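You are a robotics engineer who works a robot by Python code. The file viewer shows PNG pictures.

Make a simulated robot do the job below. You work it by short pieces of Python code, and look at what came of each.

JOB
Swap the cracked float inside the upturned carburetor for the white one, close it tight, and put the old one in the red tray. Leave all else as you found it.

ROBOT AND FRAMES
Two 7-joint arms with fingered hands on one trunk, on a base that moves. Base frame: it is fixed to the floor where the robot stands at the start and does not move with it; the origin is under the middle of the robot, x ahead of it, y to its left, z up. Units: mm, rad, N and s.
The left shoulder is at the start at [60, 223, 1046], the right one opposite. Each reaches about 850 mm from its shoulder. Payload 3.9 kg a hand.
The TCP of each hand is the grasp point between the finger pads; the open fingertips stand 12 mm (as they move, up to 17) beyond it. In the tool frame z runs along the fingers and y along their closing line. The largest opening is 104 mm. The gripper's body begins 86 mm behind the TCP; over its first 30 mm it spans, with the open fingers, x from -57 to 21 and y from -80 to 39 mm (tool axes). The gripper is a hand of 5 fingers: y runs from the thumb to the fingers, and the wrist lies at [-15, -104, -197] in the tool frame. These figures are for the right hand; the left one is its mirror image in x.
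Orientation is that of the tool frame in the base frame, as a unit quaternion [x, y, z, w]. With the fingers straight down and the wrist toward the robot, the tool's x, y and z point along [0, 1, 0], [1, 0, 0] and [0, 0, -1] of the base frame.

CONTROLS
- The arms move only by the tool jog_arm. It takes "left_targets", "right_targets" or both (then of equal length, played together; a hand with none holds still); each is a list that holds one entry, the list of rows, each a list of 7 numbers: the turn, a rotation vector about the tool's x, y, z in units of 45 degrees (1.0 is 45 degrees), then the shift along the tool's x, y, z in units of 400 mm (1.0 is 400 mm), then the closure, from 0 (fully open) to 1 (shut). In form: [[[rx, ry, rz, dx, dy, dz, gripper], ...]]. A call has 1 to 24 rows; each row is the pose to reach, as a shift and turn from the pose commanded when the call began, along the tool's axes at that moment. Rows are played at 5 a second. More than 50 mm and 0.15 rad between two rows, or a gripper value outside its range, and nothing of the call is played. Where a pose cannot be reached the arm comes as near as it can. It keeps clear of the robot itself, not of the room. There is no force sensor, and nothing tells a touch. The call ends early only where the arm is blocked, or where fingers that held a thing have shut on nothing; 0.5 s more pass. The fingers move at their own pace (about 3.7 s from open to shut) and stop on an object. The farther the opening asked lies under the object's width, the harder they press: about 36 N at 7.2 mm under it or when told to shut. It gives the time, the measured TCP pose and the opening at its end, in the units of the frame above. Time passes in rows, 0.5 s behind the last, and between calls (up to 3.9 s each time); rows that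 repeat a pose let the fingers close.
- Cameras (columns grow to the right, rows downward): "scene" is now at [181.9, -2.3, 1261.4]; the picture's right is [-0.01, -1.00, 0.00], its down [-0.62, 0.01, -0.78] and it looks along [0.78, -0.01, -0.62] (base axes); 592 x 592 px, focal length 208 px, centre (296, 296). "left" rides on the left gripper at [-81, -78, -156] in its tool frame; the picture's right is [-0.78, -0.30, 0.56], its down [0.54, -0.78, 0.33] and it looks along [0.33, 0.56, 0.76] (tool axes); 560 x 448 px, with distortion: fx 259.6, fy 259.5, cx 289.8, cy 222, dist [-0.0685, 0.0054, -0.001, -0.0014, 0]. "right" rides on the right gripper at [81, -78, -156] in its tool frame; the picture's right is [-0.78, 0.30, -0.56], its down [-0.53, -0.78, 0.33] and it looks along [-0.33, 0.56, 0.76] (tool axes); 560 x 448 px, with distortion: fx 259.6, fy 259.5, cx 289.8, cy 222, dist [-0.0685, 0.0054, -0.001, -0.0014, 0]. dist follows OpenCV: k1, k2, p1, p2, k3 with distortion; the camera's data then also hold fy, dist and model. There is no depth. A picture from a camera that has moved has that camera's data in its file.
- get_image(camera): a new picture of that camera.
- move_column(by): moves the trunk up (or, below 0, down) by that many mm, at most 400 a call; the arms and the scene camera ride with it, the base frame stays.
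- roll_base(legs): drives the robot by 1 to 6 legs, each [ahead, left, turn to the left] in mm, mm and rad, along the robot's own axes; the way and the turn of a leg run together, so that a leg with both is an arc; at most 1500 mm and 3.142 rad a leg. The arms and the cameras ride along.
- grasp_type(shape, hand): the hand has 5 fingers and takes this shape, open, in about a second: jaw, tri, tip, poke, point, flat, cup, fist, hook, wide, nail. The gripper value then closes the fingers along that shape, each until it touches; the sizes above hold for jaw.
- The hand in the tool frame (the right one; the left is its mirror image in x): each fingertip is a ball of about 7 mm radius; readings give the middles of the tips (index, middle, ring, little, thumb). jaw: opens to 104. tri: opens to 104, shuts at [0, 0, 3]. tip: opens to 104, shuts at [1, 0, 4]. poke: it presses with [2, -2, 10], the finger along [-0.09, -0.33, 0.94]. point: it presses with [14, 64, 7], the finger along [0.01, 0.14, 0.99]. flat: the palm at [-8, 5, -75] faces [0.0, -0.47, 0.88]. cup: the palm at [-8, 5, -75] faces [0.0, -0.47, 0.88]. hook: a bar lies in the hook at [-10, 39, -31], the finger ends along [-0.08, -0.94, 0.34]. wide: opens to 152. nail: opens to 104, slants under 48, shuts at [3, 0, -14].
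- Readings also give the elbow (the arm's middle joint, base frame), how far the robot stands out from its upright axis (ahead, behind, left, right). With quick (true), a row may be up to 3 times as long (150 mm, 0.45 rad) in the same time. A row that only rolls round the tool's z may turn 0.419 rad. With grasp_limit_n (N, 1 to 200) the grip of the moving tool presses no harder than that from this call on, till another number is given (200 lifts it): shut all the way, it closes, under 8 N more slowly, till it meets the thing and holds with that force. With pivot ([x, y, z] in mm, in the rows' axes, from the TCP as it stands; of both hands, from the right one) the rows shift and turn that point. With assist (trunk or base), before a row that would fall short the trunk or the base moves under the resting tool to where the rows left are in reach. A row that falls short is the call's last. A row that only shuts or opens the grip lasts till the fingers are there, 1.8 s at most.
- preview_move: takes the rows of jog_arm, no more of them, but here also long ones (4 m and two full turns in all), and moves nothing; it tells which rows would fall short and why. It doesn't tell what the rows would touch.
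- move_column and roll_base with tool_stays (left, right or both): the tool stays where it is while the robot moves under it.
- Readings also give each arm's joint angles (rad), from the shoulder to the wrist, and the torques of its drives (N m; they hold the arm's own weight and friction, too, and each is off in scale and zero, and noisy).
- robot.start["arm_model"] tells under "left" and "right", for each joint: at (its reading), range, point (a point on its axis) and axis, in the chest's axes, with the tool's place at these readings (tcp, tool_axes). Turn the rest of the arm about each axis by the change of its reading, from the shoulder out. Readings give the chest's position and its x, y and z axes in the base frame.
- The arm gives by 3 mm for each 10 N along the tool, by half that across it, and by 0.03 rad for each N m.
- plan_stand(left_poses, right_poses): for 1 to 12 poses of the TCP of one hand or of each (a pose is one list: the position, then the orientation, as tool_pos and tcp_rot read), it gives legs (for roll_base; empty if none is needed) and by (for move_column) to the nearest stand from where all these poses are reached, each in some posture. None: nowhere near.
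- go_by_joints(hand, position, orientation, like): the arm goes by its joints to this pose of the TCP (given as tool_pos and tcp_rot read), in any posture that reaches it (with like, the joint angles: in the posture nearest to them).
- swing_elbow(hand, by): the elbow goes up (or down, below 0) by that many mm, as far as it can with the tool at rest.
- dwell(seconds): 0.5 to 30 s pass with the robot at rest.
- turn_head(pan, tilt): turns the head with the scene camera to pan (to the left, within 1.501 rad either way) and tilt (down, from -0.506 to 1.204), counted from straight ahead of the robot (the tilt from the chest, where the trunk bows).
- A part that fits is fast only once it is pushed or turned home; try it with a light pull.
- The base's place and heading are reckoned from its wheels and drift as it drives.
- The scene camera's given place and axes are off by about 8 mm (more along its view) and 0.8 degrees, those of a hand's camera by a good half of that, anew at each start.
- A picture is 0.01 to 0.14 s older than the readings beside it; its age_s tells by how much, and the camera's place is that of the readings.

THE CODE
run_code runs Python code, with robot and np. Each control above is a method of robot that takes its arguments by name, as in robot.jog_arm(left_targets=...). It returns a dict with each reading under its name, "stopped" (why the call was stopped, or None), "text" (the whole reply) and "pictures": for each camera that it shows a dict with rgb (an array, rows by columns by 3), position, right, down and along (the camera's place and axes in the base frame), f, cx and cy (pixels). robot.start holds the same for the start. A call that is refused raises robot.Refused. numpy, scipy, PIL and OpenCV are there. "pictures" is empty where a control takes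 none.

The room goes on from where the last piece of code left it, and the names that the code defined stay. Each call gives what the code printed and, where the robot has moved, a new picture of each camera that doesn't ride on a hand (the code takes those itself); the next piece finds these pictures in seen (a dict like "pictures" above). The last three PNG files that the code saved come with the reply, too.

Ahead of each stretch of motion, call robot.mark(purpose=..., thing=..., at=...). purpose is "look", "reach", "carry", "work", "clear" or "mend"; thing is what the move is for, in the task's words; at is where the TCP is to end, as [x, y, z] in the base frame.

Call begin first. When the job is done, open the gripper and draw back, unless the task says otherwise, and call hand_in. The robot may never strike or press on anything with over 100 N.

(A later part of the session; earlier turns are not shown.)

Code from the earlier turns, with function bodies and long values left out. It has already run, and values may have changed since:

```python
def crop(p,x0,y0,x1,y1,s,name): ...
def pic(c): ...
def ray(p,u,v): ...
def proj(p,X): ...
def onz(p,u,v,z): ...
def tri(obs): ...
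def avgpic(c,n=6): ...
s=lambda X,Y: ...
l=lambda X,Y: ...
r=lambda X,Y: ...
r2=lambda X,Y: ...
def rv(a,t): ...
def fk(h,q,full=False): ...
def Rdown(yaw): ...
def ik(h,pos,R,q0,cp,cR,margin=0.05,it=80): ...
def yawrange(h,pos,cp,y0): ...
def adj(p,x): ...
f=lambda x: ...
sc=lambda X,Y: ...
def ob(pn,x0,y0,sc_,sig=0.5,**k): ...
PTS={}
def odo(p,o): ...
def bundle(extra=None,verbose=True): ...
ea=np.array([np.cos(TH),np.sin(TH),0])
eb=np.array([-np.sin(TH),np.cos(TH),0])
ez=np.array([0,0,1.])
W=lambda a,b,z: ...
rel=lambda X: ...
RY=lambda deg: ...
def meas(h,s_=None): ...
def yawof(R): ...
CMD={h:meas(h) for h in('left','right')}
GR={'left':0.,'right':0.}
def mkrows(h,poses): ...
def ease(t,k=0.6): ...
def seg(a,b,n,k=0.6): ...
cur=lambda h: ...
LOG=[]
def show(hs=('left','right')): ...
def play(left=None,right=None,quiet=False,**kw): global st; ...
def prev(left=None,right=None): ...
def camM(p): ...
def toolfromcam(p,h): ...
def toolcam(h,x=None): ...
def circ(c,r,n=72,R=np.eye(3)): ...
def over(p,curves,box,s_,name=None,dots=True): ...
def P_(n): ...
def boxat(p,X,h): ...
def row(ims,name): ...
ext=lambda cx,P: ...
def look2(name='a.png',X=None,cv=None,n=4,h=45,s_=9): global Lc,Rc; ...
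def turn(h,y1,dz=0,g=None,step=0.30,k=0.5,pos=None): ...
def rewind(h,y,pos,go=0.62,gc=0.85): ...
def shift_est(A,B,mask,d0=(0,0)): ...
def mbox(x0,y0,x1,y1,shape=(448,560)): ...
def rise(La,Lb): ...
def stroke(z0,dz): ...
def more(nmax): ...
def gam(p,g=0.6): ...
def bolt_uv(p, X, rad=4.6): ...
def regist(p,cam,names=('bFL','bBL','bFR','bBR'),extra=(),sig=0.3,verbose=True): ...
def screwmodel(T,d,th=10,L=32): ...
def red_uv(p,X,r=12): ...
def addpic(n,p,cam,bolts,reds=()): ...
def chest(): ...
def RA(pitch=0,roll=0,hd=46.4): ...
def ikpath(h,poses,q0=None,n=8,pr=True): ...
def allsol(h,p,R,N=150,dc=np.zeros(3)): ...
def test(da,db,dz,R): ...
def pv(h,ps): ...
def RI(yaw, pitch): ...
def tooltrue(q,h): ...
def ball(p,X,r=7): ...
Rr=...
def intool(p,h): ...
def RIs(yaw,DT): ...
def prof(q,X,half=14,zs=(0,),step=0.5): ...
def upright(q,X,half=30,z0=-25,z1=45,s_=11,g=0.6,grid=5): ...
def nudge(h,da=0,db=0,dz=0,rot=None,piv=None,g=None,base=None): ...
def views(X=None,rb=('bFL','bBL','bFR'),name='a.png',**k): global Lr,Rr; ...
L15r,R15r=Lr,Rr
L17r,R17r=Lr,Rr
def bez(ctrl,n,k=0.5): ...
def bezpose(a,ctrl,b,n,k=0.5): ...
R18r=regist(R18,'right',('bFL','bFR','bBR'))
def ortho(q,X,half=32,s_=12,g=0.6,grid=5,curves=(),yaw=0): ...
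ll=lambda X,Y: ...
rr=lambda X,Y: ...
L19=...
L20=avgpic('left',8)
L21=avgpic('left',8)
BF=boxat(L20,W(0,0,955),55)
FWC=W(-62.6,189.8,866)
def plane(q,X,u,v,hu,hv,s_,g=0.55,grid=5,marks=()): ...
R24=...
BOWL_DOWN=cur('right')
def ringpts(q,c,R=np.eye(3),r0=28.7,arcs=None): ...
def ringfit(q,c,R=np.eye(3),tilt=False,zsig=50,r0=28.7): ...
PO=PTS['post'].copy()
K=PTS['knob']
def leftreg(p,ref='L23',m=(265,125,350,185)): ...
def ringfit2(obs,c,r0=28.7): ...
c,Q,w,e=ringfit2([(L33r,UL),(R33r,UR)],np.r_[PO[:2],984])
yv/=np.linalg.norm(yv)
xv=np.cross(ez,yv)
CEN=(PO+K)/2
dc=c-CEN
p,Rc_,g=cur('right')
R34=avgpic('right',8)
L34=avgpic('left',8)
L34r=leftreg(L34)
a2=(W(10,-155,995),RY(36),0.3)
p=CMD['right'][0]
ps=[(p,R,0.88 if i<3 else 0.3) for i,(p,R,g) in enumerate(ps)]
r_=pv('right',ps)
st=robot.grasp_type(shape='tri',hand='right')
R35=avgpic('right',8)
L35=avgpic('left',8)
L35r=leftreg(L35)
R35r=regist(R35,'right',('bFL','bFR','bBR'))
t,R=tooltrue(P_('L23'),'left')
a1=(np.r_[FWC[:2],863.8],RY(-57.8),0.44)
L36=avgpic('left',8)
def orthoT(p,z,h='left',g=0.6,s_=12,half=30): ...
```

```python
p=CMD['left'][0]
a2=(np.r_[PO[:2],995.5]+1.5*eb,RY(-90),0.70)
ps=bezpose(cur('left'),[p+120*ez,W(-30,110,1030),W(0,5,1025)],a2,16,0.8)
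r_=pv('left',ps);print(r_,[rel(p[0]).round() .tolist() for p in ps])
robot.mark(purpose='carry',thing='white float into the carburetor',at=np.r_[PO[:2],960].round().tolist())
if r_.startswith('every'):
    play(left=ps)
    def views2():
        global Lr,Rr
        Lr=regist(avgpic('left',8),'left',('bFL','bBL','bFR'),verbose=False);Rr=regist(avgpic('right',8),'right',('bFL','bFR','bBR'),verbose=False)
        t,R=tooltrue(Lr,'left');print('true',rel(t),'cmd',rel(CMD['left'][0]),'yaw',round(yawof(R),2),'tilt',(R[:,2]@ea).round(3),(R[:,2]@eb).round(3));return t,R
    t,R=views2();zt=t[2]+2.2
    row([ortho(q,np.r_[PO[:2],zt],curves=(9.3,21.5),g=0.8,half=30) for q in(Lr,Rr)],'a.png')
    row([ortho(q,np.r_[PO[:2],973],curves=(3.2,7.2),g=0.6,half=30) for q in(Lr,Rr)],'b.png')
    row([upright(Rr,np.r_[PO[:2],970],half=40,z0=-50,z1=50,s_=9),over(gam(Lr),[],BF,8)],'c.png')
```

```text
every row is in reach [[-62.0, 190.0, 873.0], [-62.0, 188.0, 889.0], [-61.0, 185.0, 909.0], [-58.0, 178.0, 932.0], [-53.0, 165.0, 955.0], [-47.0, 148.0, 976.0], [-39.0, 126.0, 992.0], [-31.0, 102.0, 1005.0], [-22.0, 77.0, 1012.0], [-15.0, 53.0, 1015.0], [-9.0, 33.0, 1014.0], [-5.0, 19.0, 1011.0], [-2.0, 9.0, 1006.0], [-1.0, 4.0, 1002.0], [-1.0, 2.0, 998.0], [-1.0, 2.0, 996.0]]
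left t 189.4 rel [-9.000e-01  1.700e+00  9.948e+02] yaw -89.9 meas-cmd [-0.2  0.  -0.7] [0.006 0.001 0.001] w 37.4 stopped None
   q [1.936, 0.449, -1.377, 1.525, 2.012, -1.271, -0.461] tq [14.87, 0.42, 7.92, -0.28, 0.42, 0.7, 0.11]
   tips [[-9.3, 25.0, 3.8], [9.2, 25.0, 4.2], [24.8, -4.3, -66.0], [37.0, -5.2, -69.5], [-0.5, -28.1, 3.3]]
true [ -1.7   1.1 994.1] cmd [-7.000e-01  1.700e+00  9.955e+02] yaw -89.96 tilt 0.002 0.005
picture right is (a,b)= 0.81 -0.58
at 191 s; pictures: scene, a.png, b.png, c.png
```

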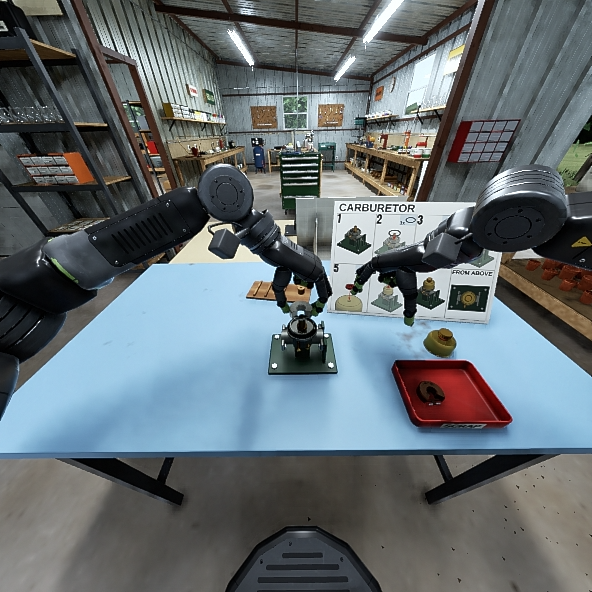

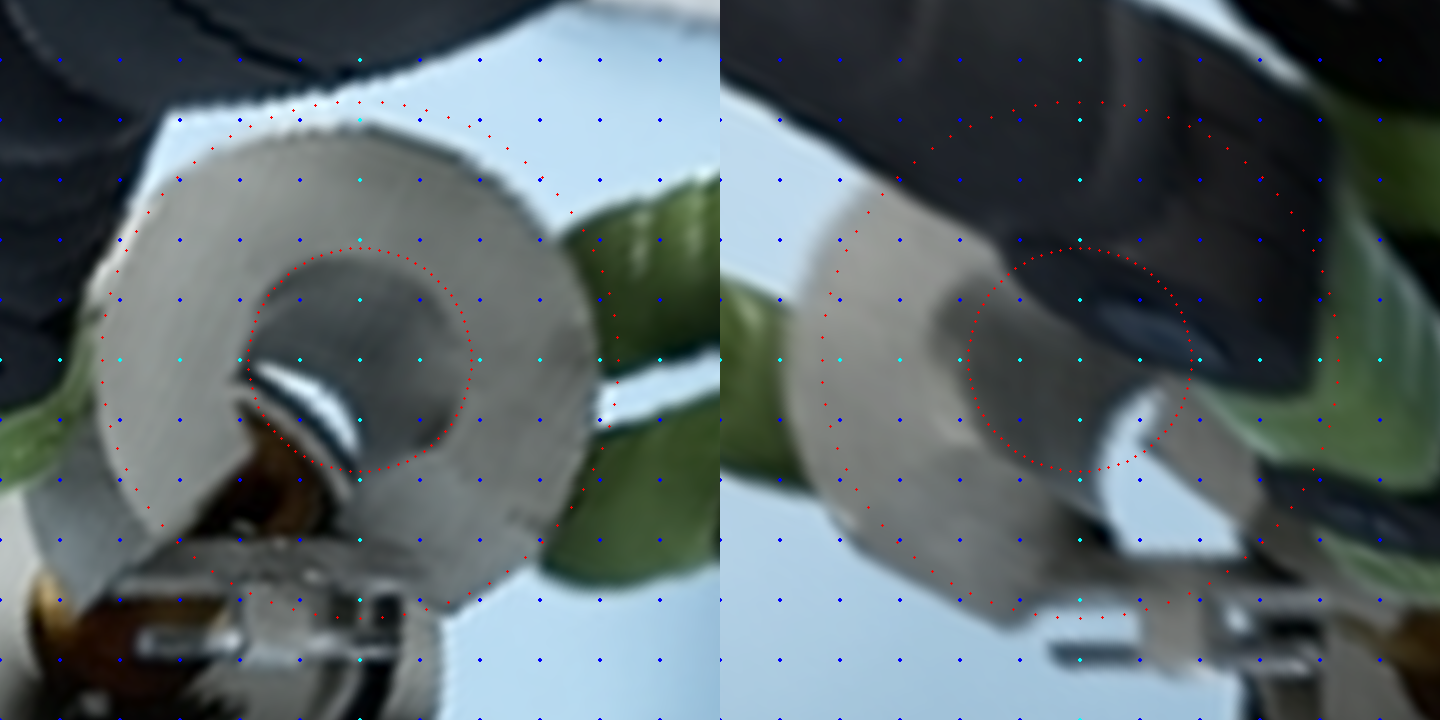

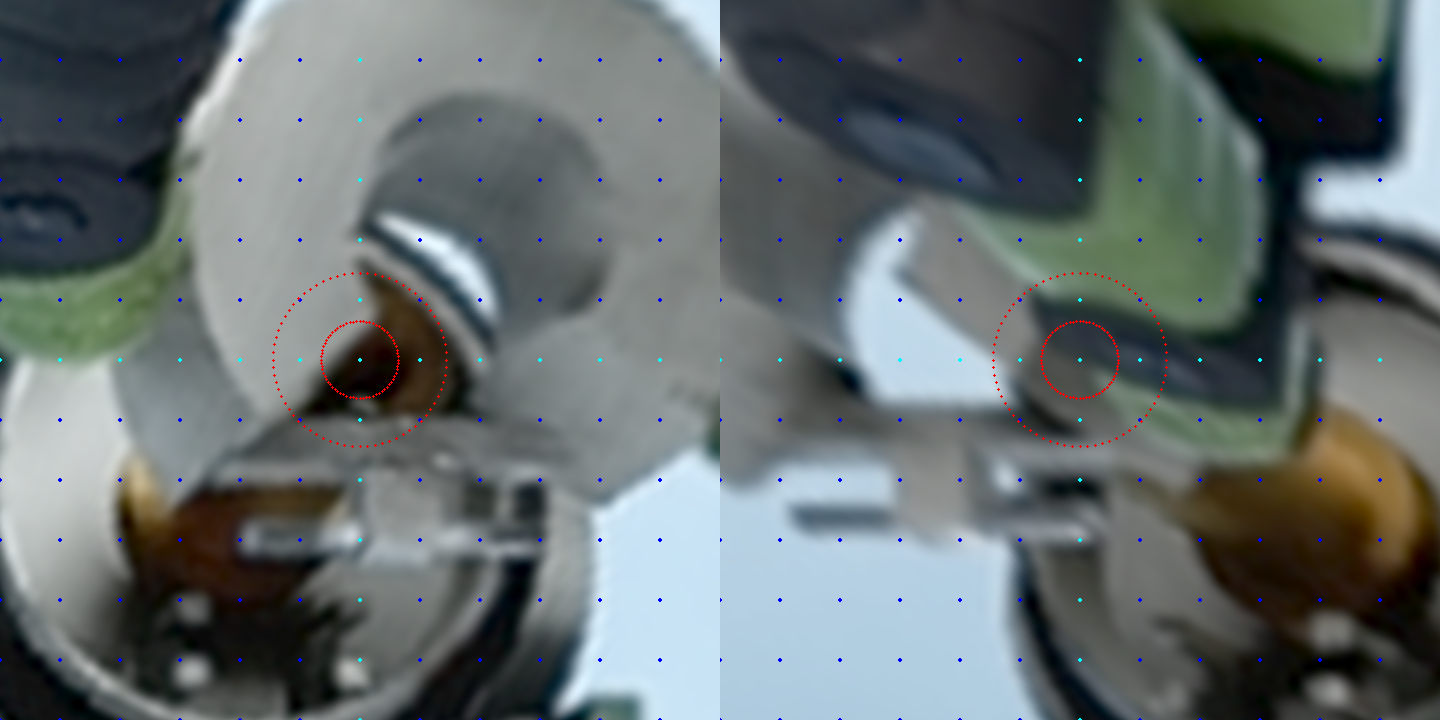

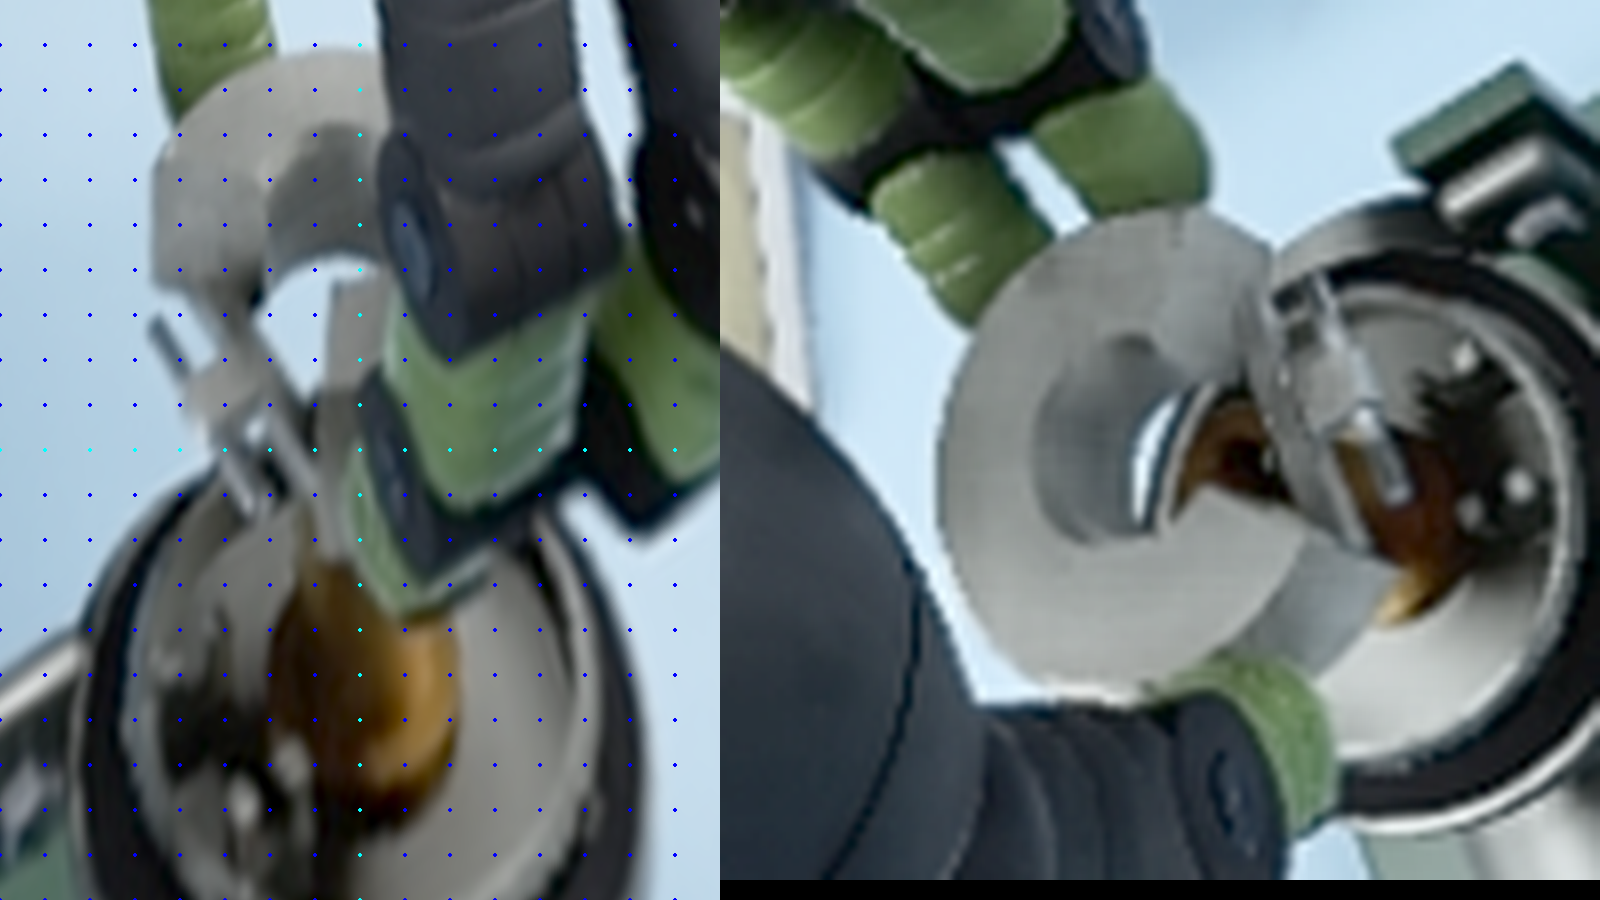

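```python
def unortho(q,X,x,y,half=30,s_=12):
    P=X+(x/s_-half)*(-eb)+(half-y/s_)*ea;return (q,*proj(q,P)[0])
X=np.r_[PO[:2],zt]
pl=tri([unortho(Lr,X,140,642),unortho(Rr,X,1052-720,655)]);pr_=tri([unortho(Lr,X,402,648),unortho(Rr,X,1318-720,662)])
print('new pin',rel(pl[0]),pl[1],rel(pr_[0]),pr_[1])
cl=tri([unortho(Lr,X,252,452),unortho(Rr,X,950-720,432)]);print('inner corner L',rel(cl[0]),cl[1])
X1=W(-0.1,-0.2,950);X2=W(0,-0.2,951);L19q=regist(L19,'left',('bFL','bBL','bFR'),verbose=False)
ol=tri([unortho(L19q,X1,1249-1080,432,30,9),unortho(R18r,X2,1036-770,580,35,11)]);or_=tri([unortho(L19q,X1,1455-1080,435,30,9),unortho(R18r,X2,1283-770,583,35,11)])
print('old pin',rel(ol[0]),ol[1],rel(or_[0]),or_[1])
row([ortho(q,W(-17.5,0,953.5),g=0.6,half=18,s_=14) for q in(Lr,Rr,R35r)],'a.png')
```

```text
new pin [-19.4  13.9 984. ] [0.1, 0.1] [-19.8  -9.9 983.7] [0.1, 0.1]
inner corner L [ -8.2   9.6 997.5] [0.7, 0.7]
old pin [-17.7  11.  950.2] [0.4, 0.4] [-18.2 -11.7 950.6] [0.4, 0.4]
at 191 s; pictures: a.png
```

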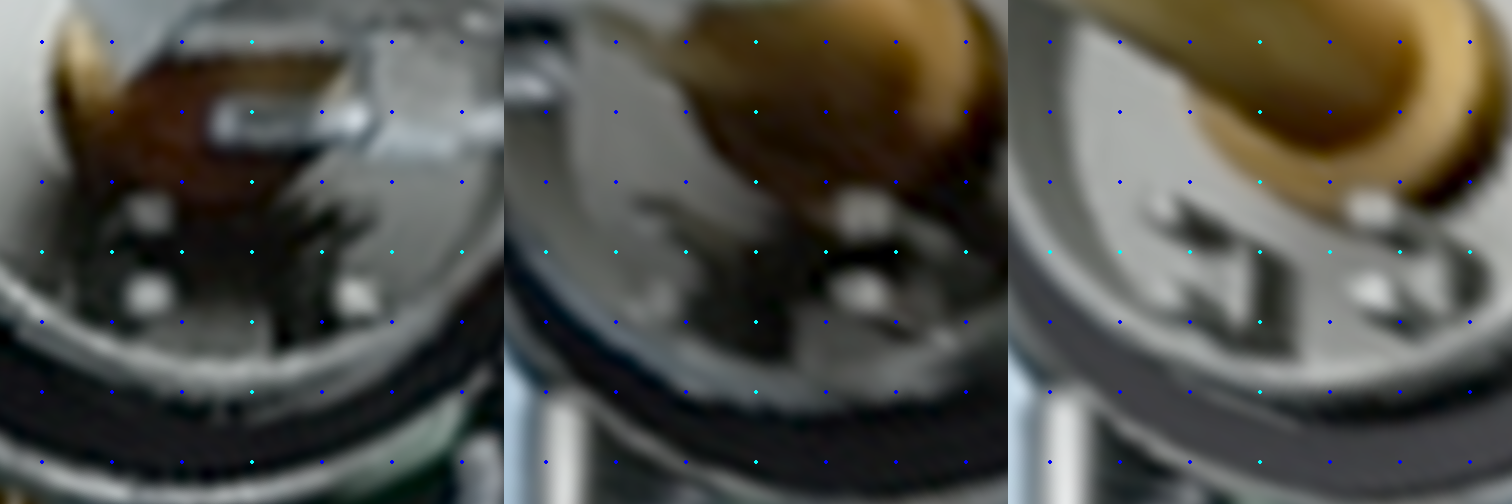

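```python
a1=nudge('left',1.85,-2.3,-4);a2=nudge('left',0,0,-23.5,base=a1)
play(left=seg(cur('left'),a1,2,0)+seg(a1,a2,7,0.4))
t,R=views2()
row([ortho(q,W(-12,0,956.5),g=0.6,half=30,s_=12) for q in(Lr,Rr)],'a.png')
```

```text
left t 195.2 rel [ 5.000e-01 -2.300e+00  9.682e+02] yaw -89.9 meas-cmd [-0.7 -1.7  0.2] [0.006 0.001 0.001] w 36.4 stopped None
   q [1.887, 0.452, -1.393, 1.546, 1.974, -1.234, -0.468] tq [15.42, 0.61, 7.78, -0.26, 0.37, 0.62, 0.05]
   tips [[-9.3, 25.0, 3.8], [9.2, 25.0, 4.2], [24.8, -4.3, -66.0], [37.0, -5.2, -69.5], [-1.2, -28.9, 3.1]]
true [  1.   -1.4 967.1] cmd [ 1.20e+00 -6.00e-01  9.68e+02] yaw -89.93 tilt 0.002 0.006
at 197 s; pictures: scene, a.png
```

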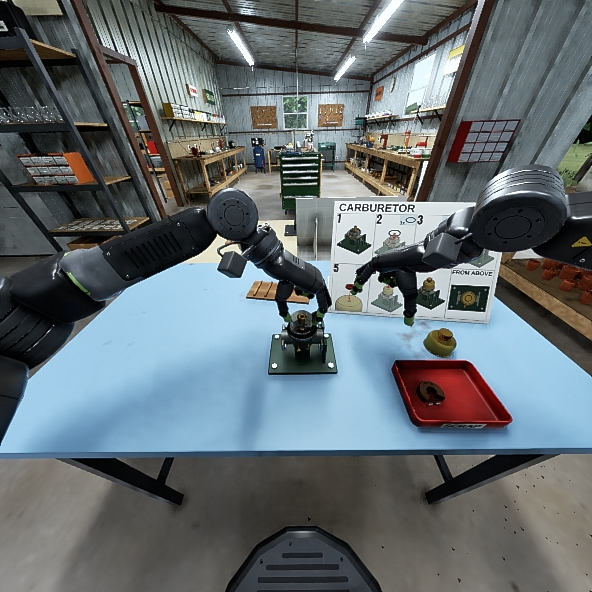

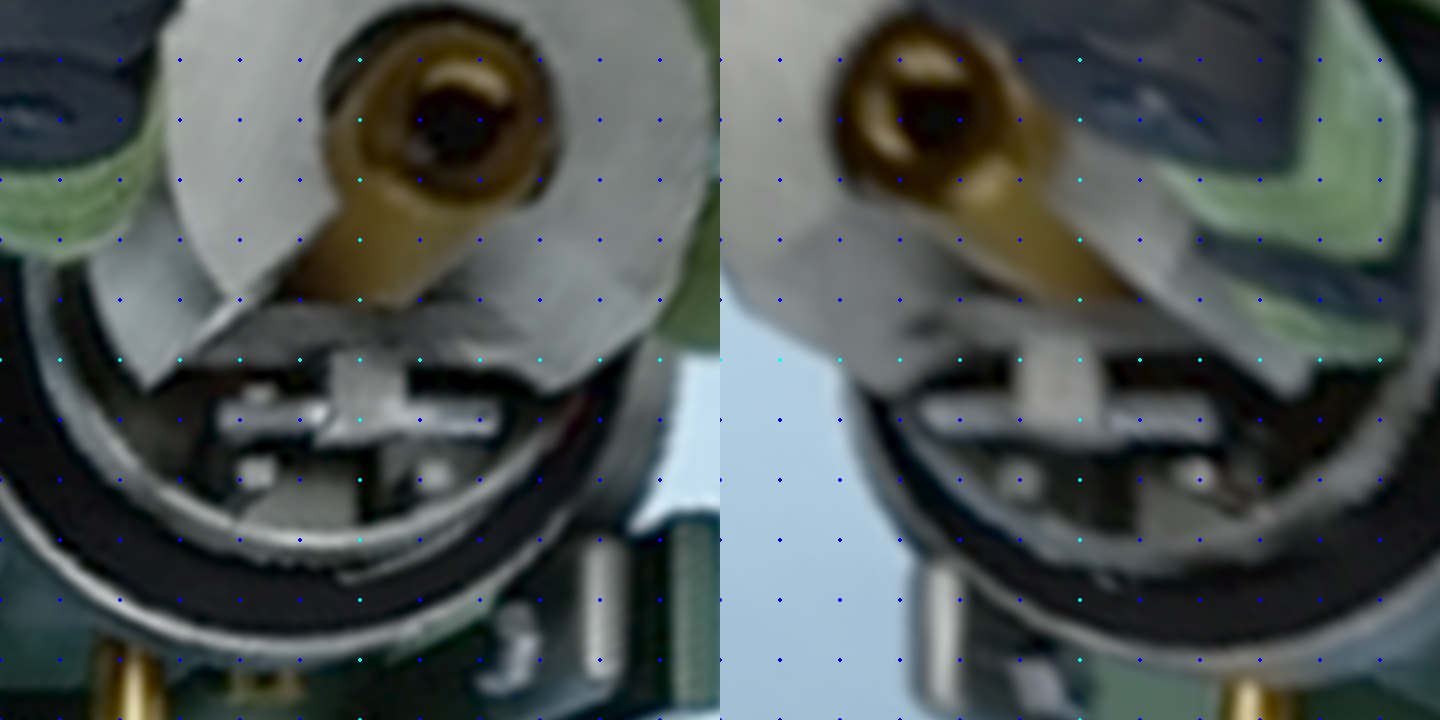

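```python
a1=nudge('left',0.15,-0.4,-7.8)
play(left=seg(cur('left'),a1,5,0.5))
t,R=views2()
row([ortho(q,W(-6,0,950.4),g=0.55,half=32,s_=12) for q in(Lr,Rr)],'a.png')
row([over(gam(q,0.5),[],BF,7) for q in(L20,Lr)],'b.png')
```

```text
left t 199.9 rel [-7.000e-01 -6.000e-01  9.598e+02] yaw -89.9 meas-cmd [-2.   0.4 -0.4] [0.006 0.001 0.001] w 37.4 stopped None
   q [1.873, 0.456, -1.396, 1.559, 1.962, -1.222, -0.464] tq [14.82, 0.54, 7.32, 0.62, 0.28, 0.8, 0.07]
   tips [[-9.3, 25.0, 3.8], [9.6, 23.6, 4.2], [24.8, -4.3, -66.0], [37.0, -5.2, -69.5], [-1.2, -28.9, 3.1]]
true [ 2.000e-01 -1.500e+00  9.592e+02] cmd [  1.3  -1.  960.2] yaw -90.01 tilt 0.001 0.005
at 201 s; pictures: scene, a.png, b.png
```

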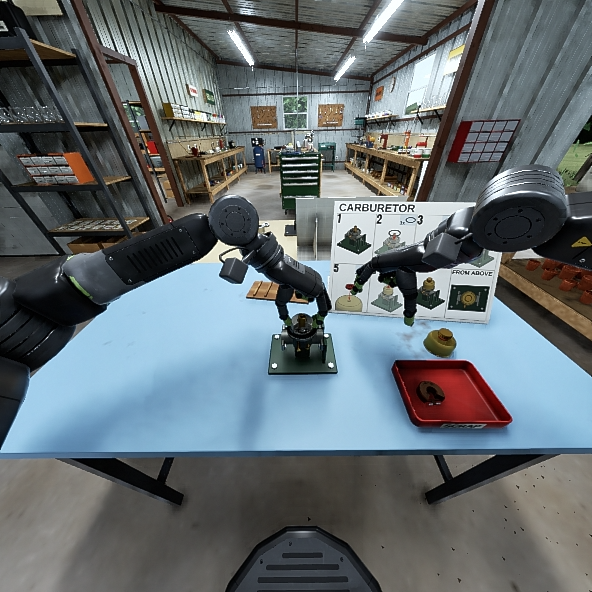

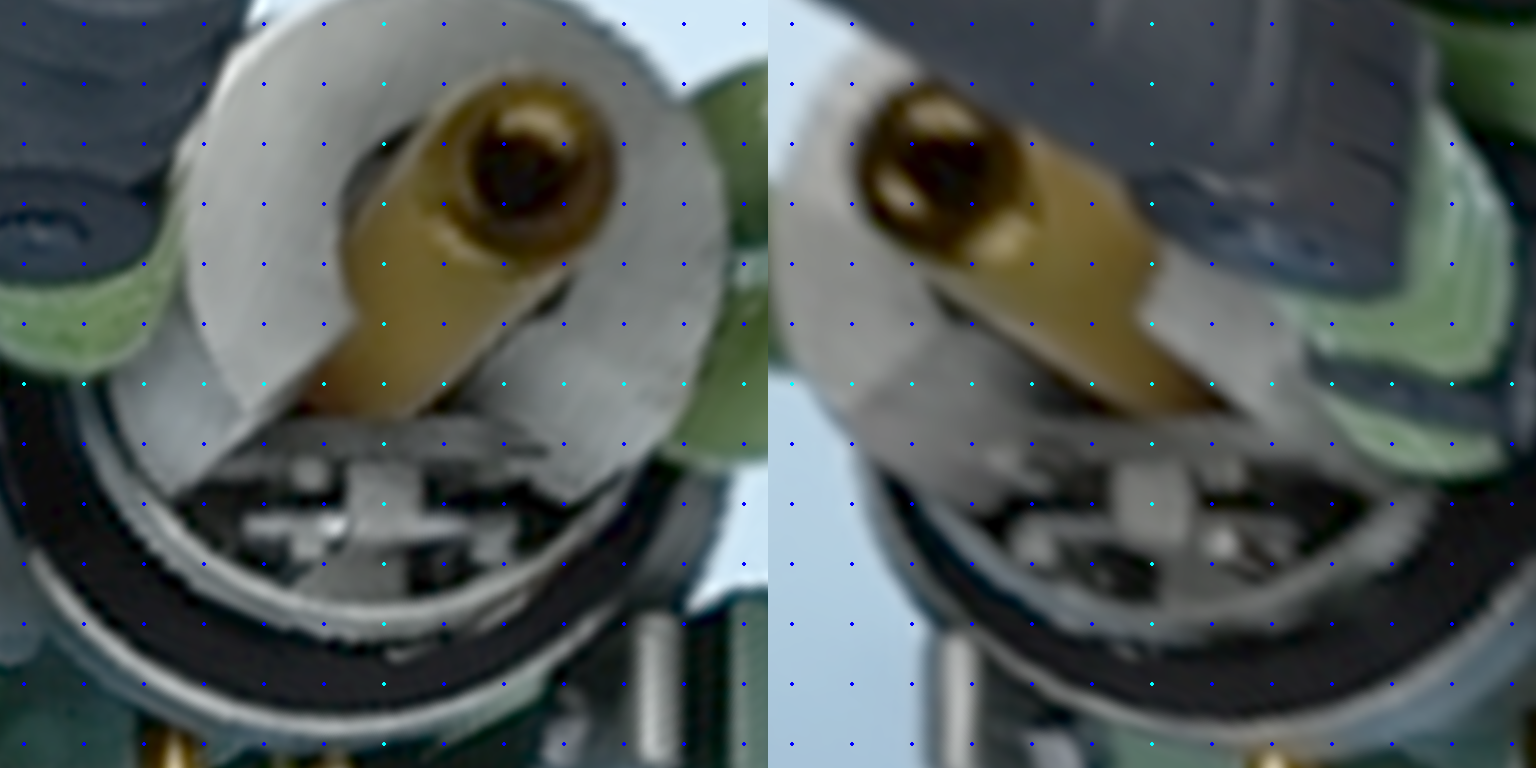

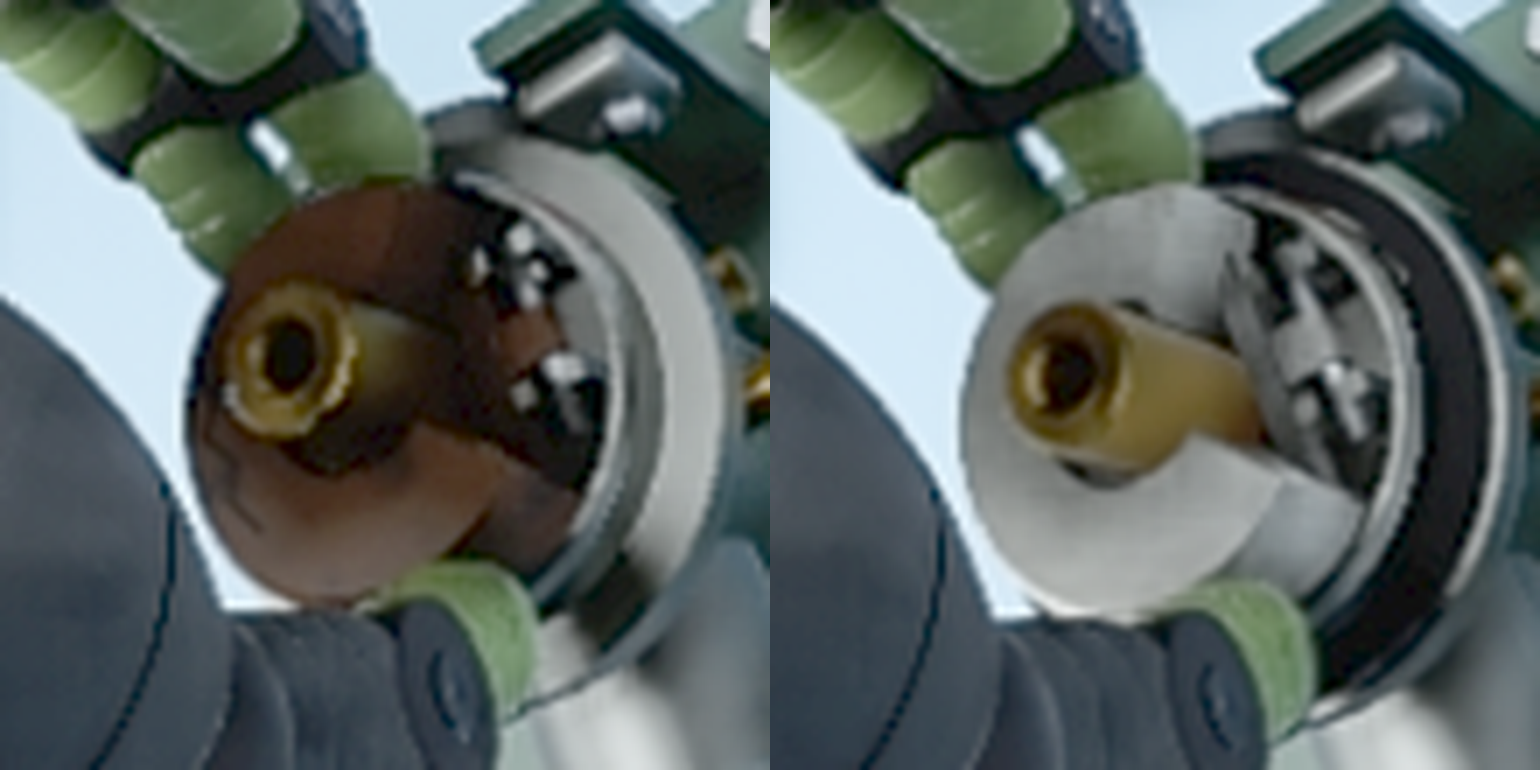

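```python
robot.mark(purpose='work',thing='white float',at=np.r_[PO[:2],958].round().tolist())
a0=nudge('left',0,0,-1.6)
play(left=[a0,a0],quiet=True)
t,R=views2()
OBSV=(W(-68,200,942),RY(-60),0.4)
robot.mark(purpose='clear',thing='white float',at=OBSV[0].round().tolist())
a1=nudge('left',0,0,1.2,g=0.62);a1b=(a1[0],a1[1],0.45)
ps=[a1,a1b]+bezpose(a1b,[a1[0]+75*ez,W(0,10,1030),W(-55,170,1000)],OBSV,14,0.6)
print([rel(p[0]).round() .tolist() for p in ps])
play(left=ps)
L40=avgpic('left',8);R40=avgpic('right',8);R40r=regist(R40,'right',('bFL','bFR','bBR'))
row([ortho(q,np.r_[K[:2],962],curves=(9.3,21.5),half=32,s_=12,g=0.9) for q in(R18r,R40r)],'a.png')
row([ortho(q,np.r_[K[:2],950.4],half=32,s_=12,g=0.9) for q in(R18r,R40r)],'b.png')
crop(L40,190,10,370,200,6,'l.png')
```

```text
true [ 3.000e-01 -1.700e+00  9.594e+02] cmd [  1.3  -1.  958.6] yaw -89.85 tilt 0.003 0.005
[[1.0, -1.0, 960.0], [1.0, -1.0, 960.0], [1.0, -1.0, 970.0], [1.0, -0.0, 982.0], [0.0, 2.0, 995.0], [-1.0, 8.0, 1006.0], [-4.0, 18.0, 1013.0], [-10.0, 35.0, 1016.0], [-18.0, 58.0, 1014.0], [-27.0, 86.0, 1008.0], [-37.0, 116.0, 998.0], [-47.0, 144.0, 986.0], [-56.0, 168.0, 973.0], [-62.0, 184.0, 961.0], [-66.0, 195.0, 950.0], [-68.0, 200.0, 942.0]]
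left t 208.4 rel [-68.8 200.3 942. ] yaw -60.2 meas-cmd [-0.8  0.3  0. ] [ 0.     0.    -0.003] w 63.3 stopped None
   q [1.93, 1.183, -1.454, 2.122, 1.843, -1.134, -0.094] tq [8.83, -1.97, 7.01, -0.51, 0.05, 0.97, 0.12]
   tips [[-8.4, 38.1, 3.4], [9.0, 38.6, 4.7], [25.3, -7.2, -56.1], [36.0, -8.0, -62.1], [-1.2, -39.8, 2.7]]
right before [[-2.8, -0.9], [-1.9, -0.3], [-1.2, -0.2]] after [-0.4 -0.   0.1 -0.1  0.2  0.2] [ 0.0012 -0.0033 -0.0008] [-0.1 -0.  -1.5]
at 210 s; pictures: scene, a.png, b.png, l.png
```

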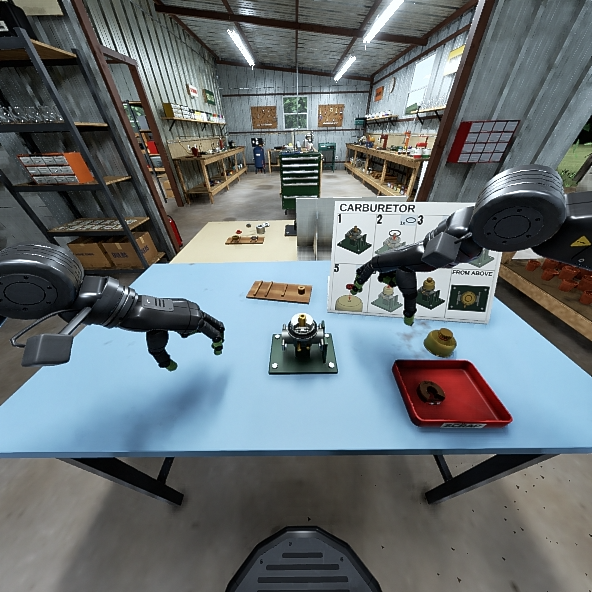

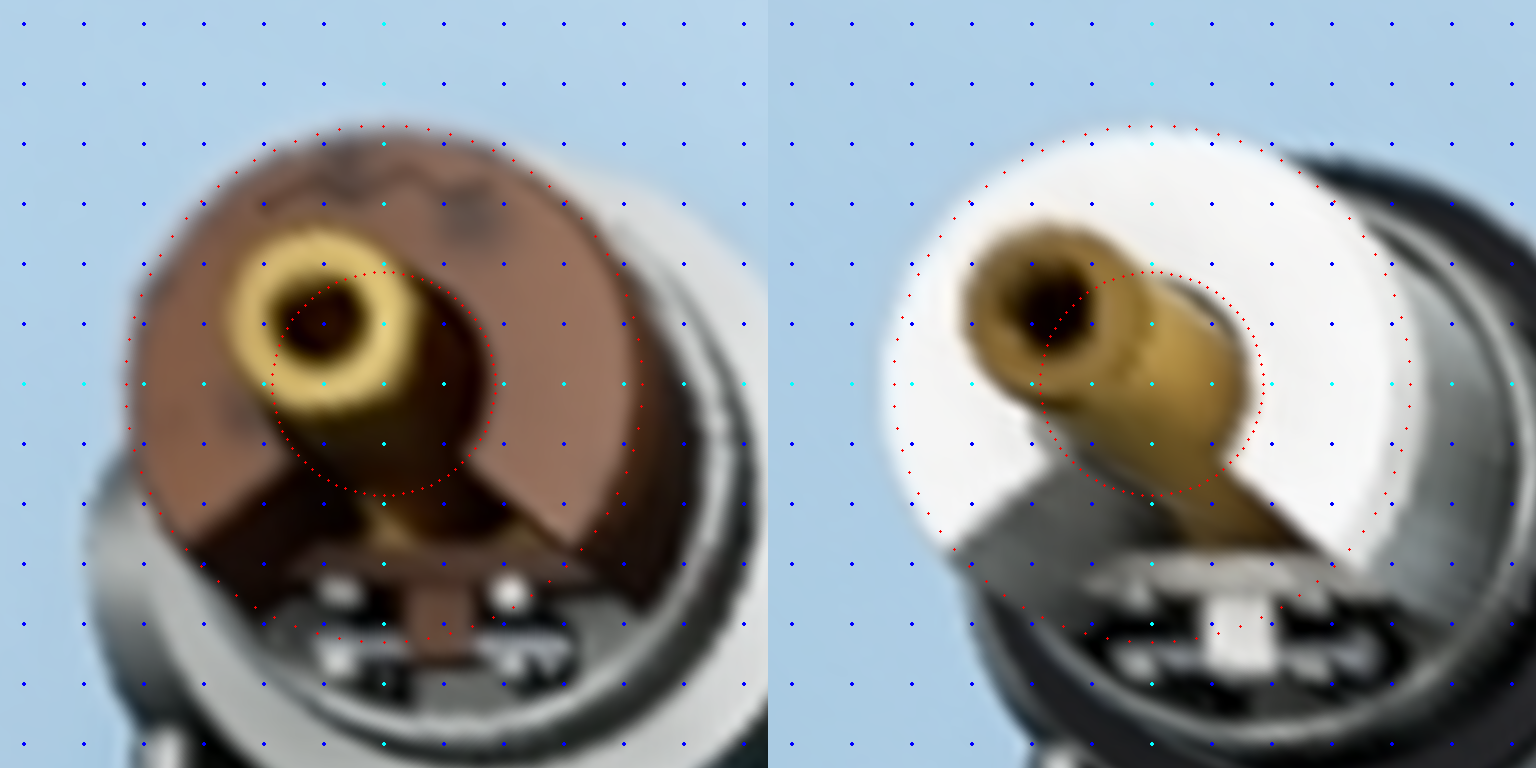

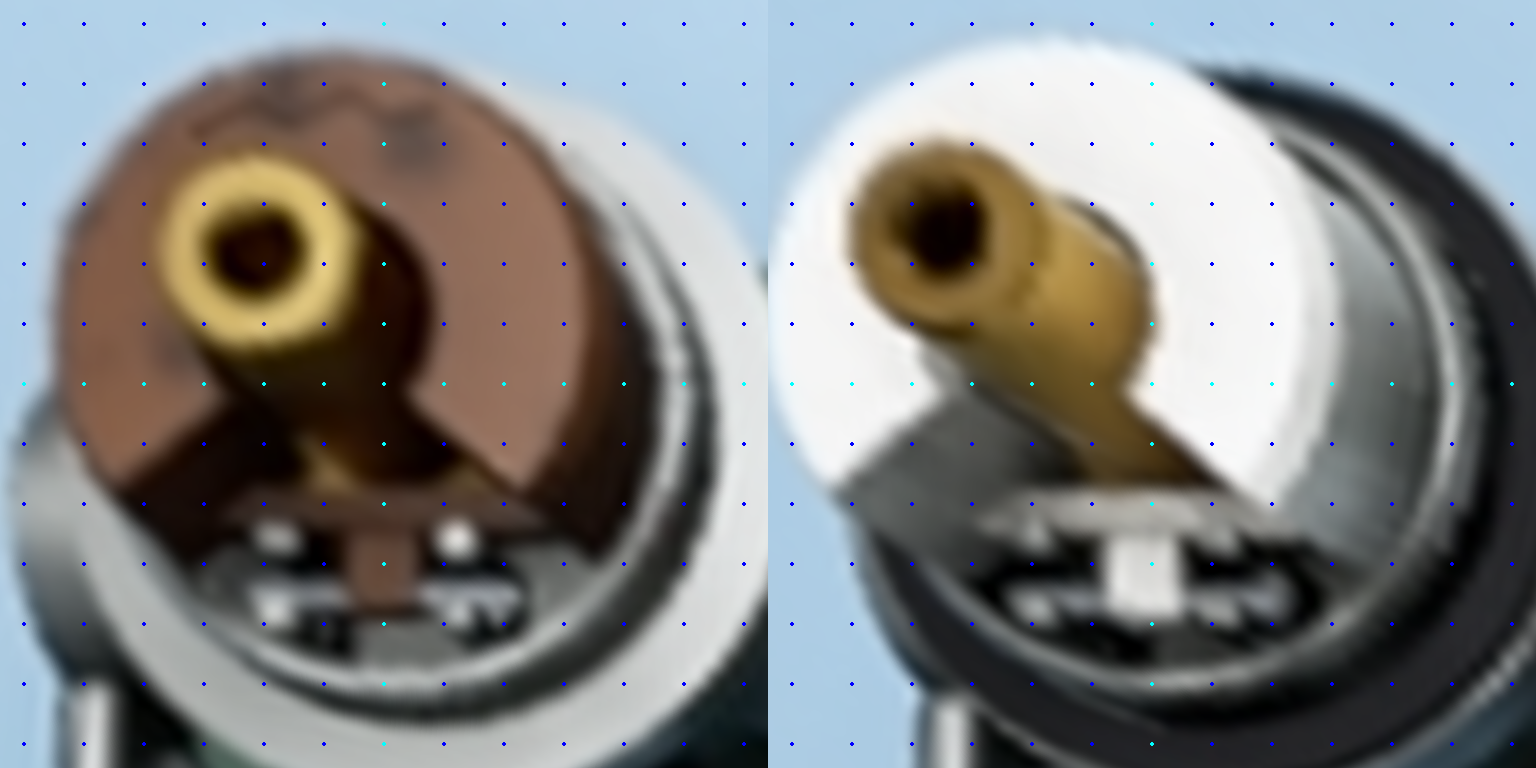

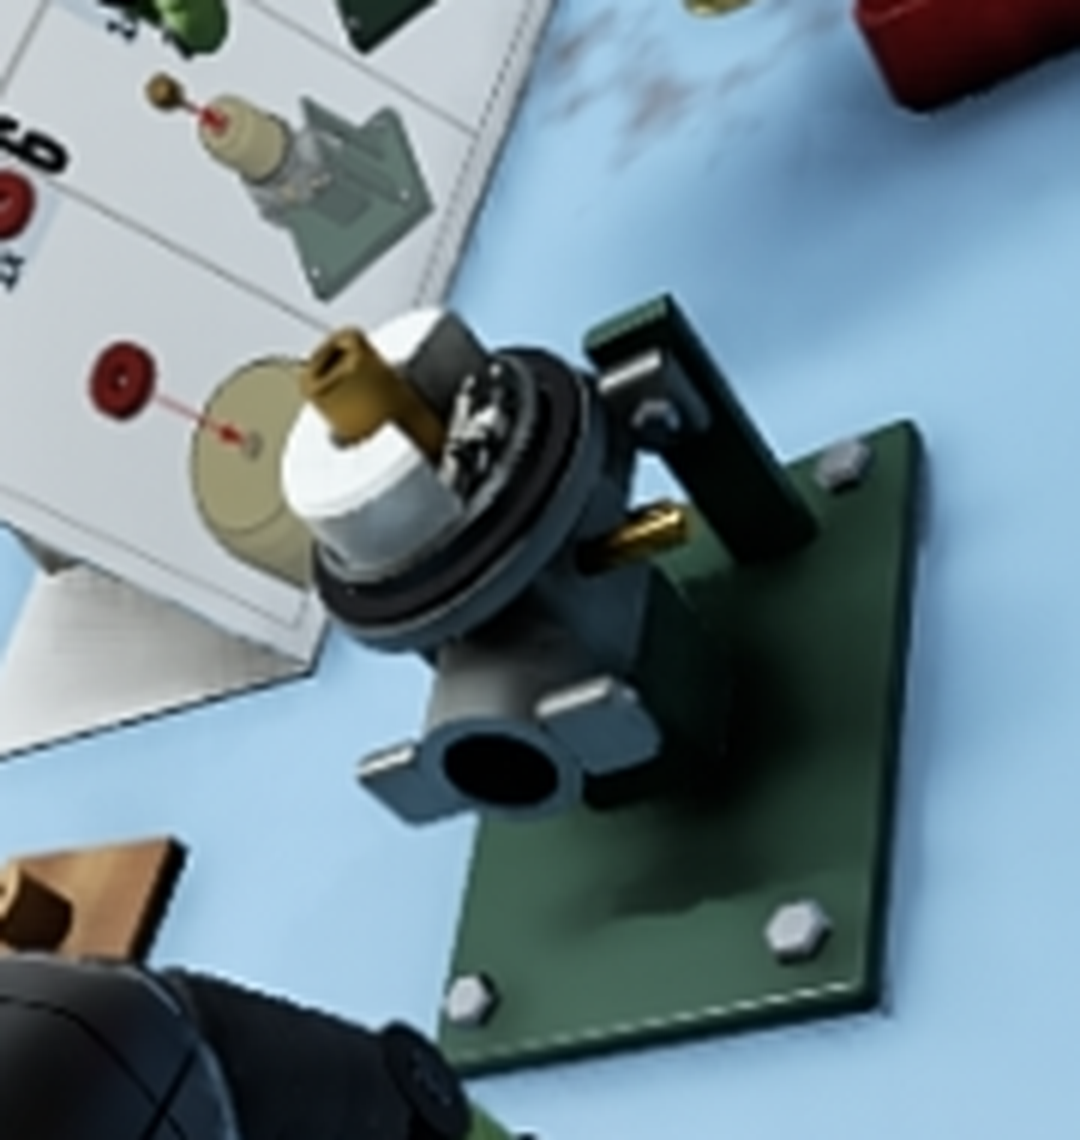

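```python
addpic('L40',L40,'left',('bFL',),('w1','w2'))
ob('L40',190,10,6,sig=0.3,bBL=(466,996),bFR=(842,461),dFR=(174,838),post=(331,358))
px=bundle(ext,verbose=False);PO=PTS['post'].copy();K=PTS['knob'];CEN=(PO+K)/2;print(rel(PO),rel(K))
a2=(BOWL_DOWN[0],BOWL_DOWN[1],0.32)
robot.mark(purpose='reach',thing='carburetor bowl',at=a2[0].round().tolist())
ps=bezpose(cur('right'),[W(15,-325,1000),a2[0]+95*ez,a2[0]+50*ez],a2,16,0.7)
r_=pv('right',ps);print(r_,[rel(p[0]).round() .tolist() for p in ps])
if r_.startswith('every'):
    play(right=ps,grasp_limit_n=10)
    R41=avgpic('right')
    row([over(gam(q),[],(220,205,340,335),6) for q in(R24,R41)],'b.png')
    print(shift_est(R24['rgb'],R41['rgb'],mbox(230,245,305,295)))
```

```text
[-9.000e-01  1.000e-01  9.735e+02] [-1.00e-01 -3.00e-01  9.94e+02]
every row is in reach [[10.0, -172.0, 995.0], [11.0, -195.0, 996.0], [12.0, -221.0, 995.0], [13.0, -247.0, 993.0], [13.0, -271.0, 989.0], [14.0, -290.0, 983.0], [14.0, -305.0, 974.0], [15.0, -314.0, 964.0], [15.0, -320.0, 951.0], [15.0, -323.0, 938.0], [15.0, -324.0, 925.0], [15.0, -325.0, 912.0], [15.0, -325.0, 900.0], [15.0, -325.0, 890.0], [15.0, -325.0, 883.0], [15.0, -325.0, 878.0]]
right t 213.7 rel [  11.3 -323.1  876. ] yaw 4.8 meas-cmd [-3.7  1.9 -1.5] [ 0.007  0.003 -0.003] w 69.3 stopped None
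   q [2.032, 1.33, -1.808, 2.032, -1.894, 1.059, -2.421] tq [10.18, -4.1, 9.78, -1.27, -0.34, -0.29, 0.14]
   tips [[9.2, 42.1, 4.1], [-9.5, 41.5, 5.0], [-23.7, -6.1, -56.1], [-35.6, -7.9, -62.1], [0.2, -42.0, 2.8]]
[-0.22433639 -2.80293779]
at 214 s; pictures: scene, b.png
```

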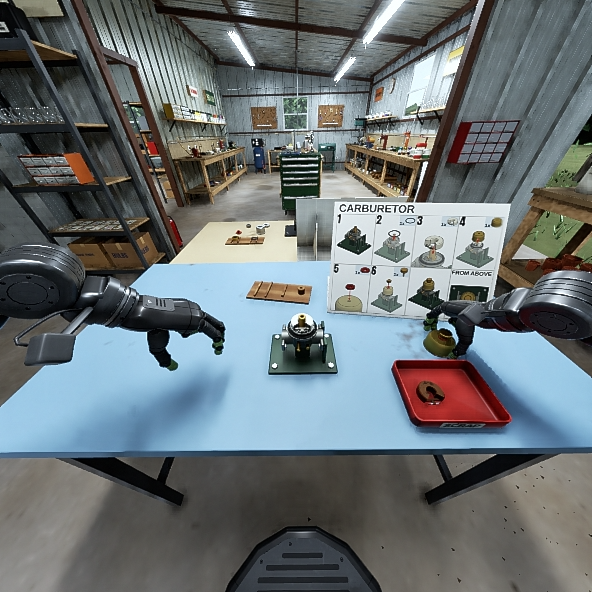

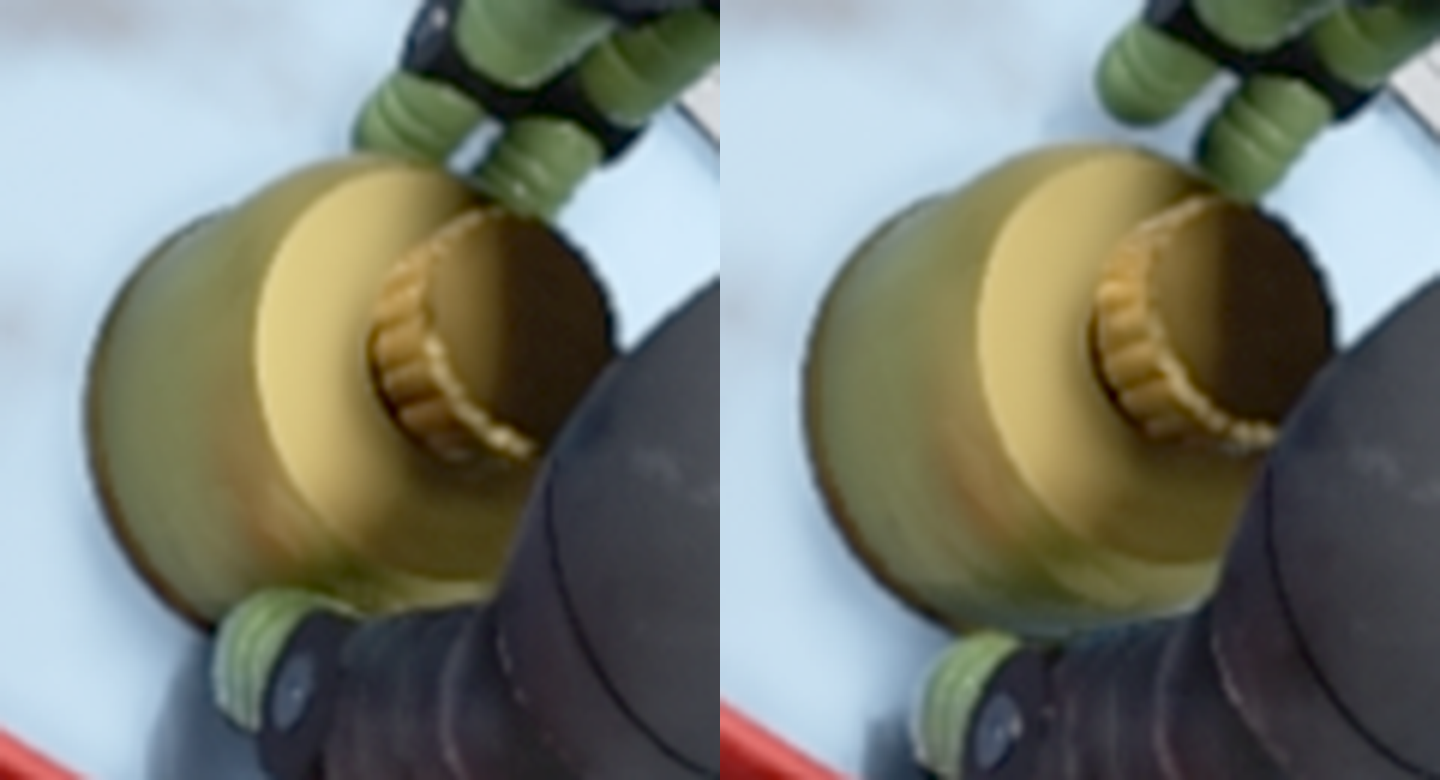

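```python
p,R,g=cur('right');p=p+R@np.array([0.9,1.6,0])
play(right=[(p,R,0.37),(p,R,0.58)],grasp_limit_n=10)
R42=avgpic('right');s_=shift_est(R24['rgb'],R42['rgb'],mbox(230,245,305,295));print(s_)
if 46<st['right_width']<56 and np.abs(s_).max()<2.5:
    a2=(W(-0.5,-0.5,1008),RY(45),0.58)
    robot.mark(purpose='carry',thing='carburetor bowl with its washer and screw',at=W(0,0,968).round().tolist())
    ps=bezpose(cur('right'),[p+120*ez,W(10,-200,1050),W(0,-10,1045)],a2,20,0.9)
    r_=pv('right',ps);print(r_,[rel(p[0]).round() .tolist() for p in ps])
    if r_.startswith('every'):
        play(right=ps)
        def views3(zc=975,half=40,z0=-45,z1=65,s_=9,rb=('bFL','bFR')):
            global Lr,Rr
            Lr=leftreg(avgpic('left',8),'L40',(260,130,345,190));Rr=regist(avgpic('right',8),'right',rb,verbose=False)
            t,R=tooltrue(Rr,'right');print('true',rel(t),'cmd',rel(CMD['right'][0]),'tilt',(R[:,2]@ea).round(3),(R[:,2]@eb).round(3))
            row([upright(q,np.r_[CEN[:2],zc],half=half,z0=z0,z1=z1,s_=s_) for q in(Lr,Rr)],'a.png');return t,R
        views3()
        print(shift_est(R17r['rgb'],Rr['rgb'],mbox(230,245,305,295)))
        row([over(gam(q),[],(220,205,340,335),6) for q in(R17r,Rr)],'b.png')
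```

```text
right t 215.3 rel [  13.9 -323.5  874.9] yaw 4.8 meas-cmd [-2.6  0.5 -2.6] [ 0.007  0.003 -0.003] w 51.3 stopped None
   q [2.03, 1.323, -1.808, 2.025, -1.895, 1.058, -2.419] tq [11.33, -3.14, 10.32, -0.99, -0.39, -0.46, 0.09]
   tips [[8.9, 32.6, 3.7], [-8.9, 32.0, 4.6], [-24.7, -6.7, -59.5], [-36.0, -6.7, -67.0], [-0.2, -34.9, 2.9]]
[-0.23426841 -1.01294561]
every row is in reach [[16.0, -324.0, 882.0], [16.0, -323.0, 892.0], [16.0, -321.0, 907.0], [16.0, -316.0, 924.0], [16.0, -307.0, 943.0], [15.0, -292.0, 963.0], [14.0, -272.0, 981.0], [12.0, -245.0, 998.0], [11.0, -214.0, 1012.0], [9.0, -179.0, 1022.0], [7.0, -142.0, 1029.0], [5.0, -108.0, 1032.0], [4.0, -76.0, 1032.0], [2.0, -50.0, 1030.0], [1.0, -29.0, 1026.0], [0.0, -16.0, 1021.0], [-0.0, -7.0, 1017.0], [-0.0, -3.0, 1012.0], [-0.0, -1.0, 1010.0], [-0.0, -0.0, 1008.0]]
right t 220.1 rel [-6.0000e-01  8.0000e-01  1.0085e+03] yaw 44.8 meas-cmd [-0.1  1.3  0.5] [ 0.001  0.006 -0.003] w 50.2 stopped None
   q [2.185, 0.55, -1.602, 1.815, -1.482, 1.107, -2.58] tq [16.36, 0.73, 9.94, -2.93, -0.26, -0.45, 0.12]
   tips [[8.9, 32.6, 3.7], [-8.9, 32.0, 4.6], [-25.0, -4.2, -65.6], [-36.5, -5.4, -70.1], [-0.2, -34.9, 2.9]]
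true [-6.0000e-01  9.0000e-01  1.0086e+03] cmd [-5.000e-01 -5.000e-01  1.008e+03] tilt -0.005 0.003
picture right is (a,b)= -0.79 -0.61
picture right is (a,b)= -0.02 -1.0
[-0.77524722  1.03112489]
at 220 s; pictures: scene, a.png, b.png
```

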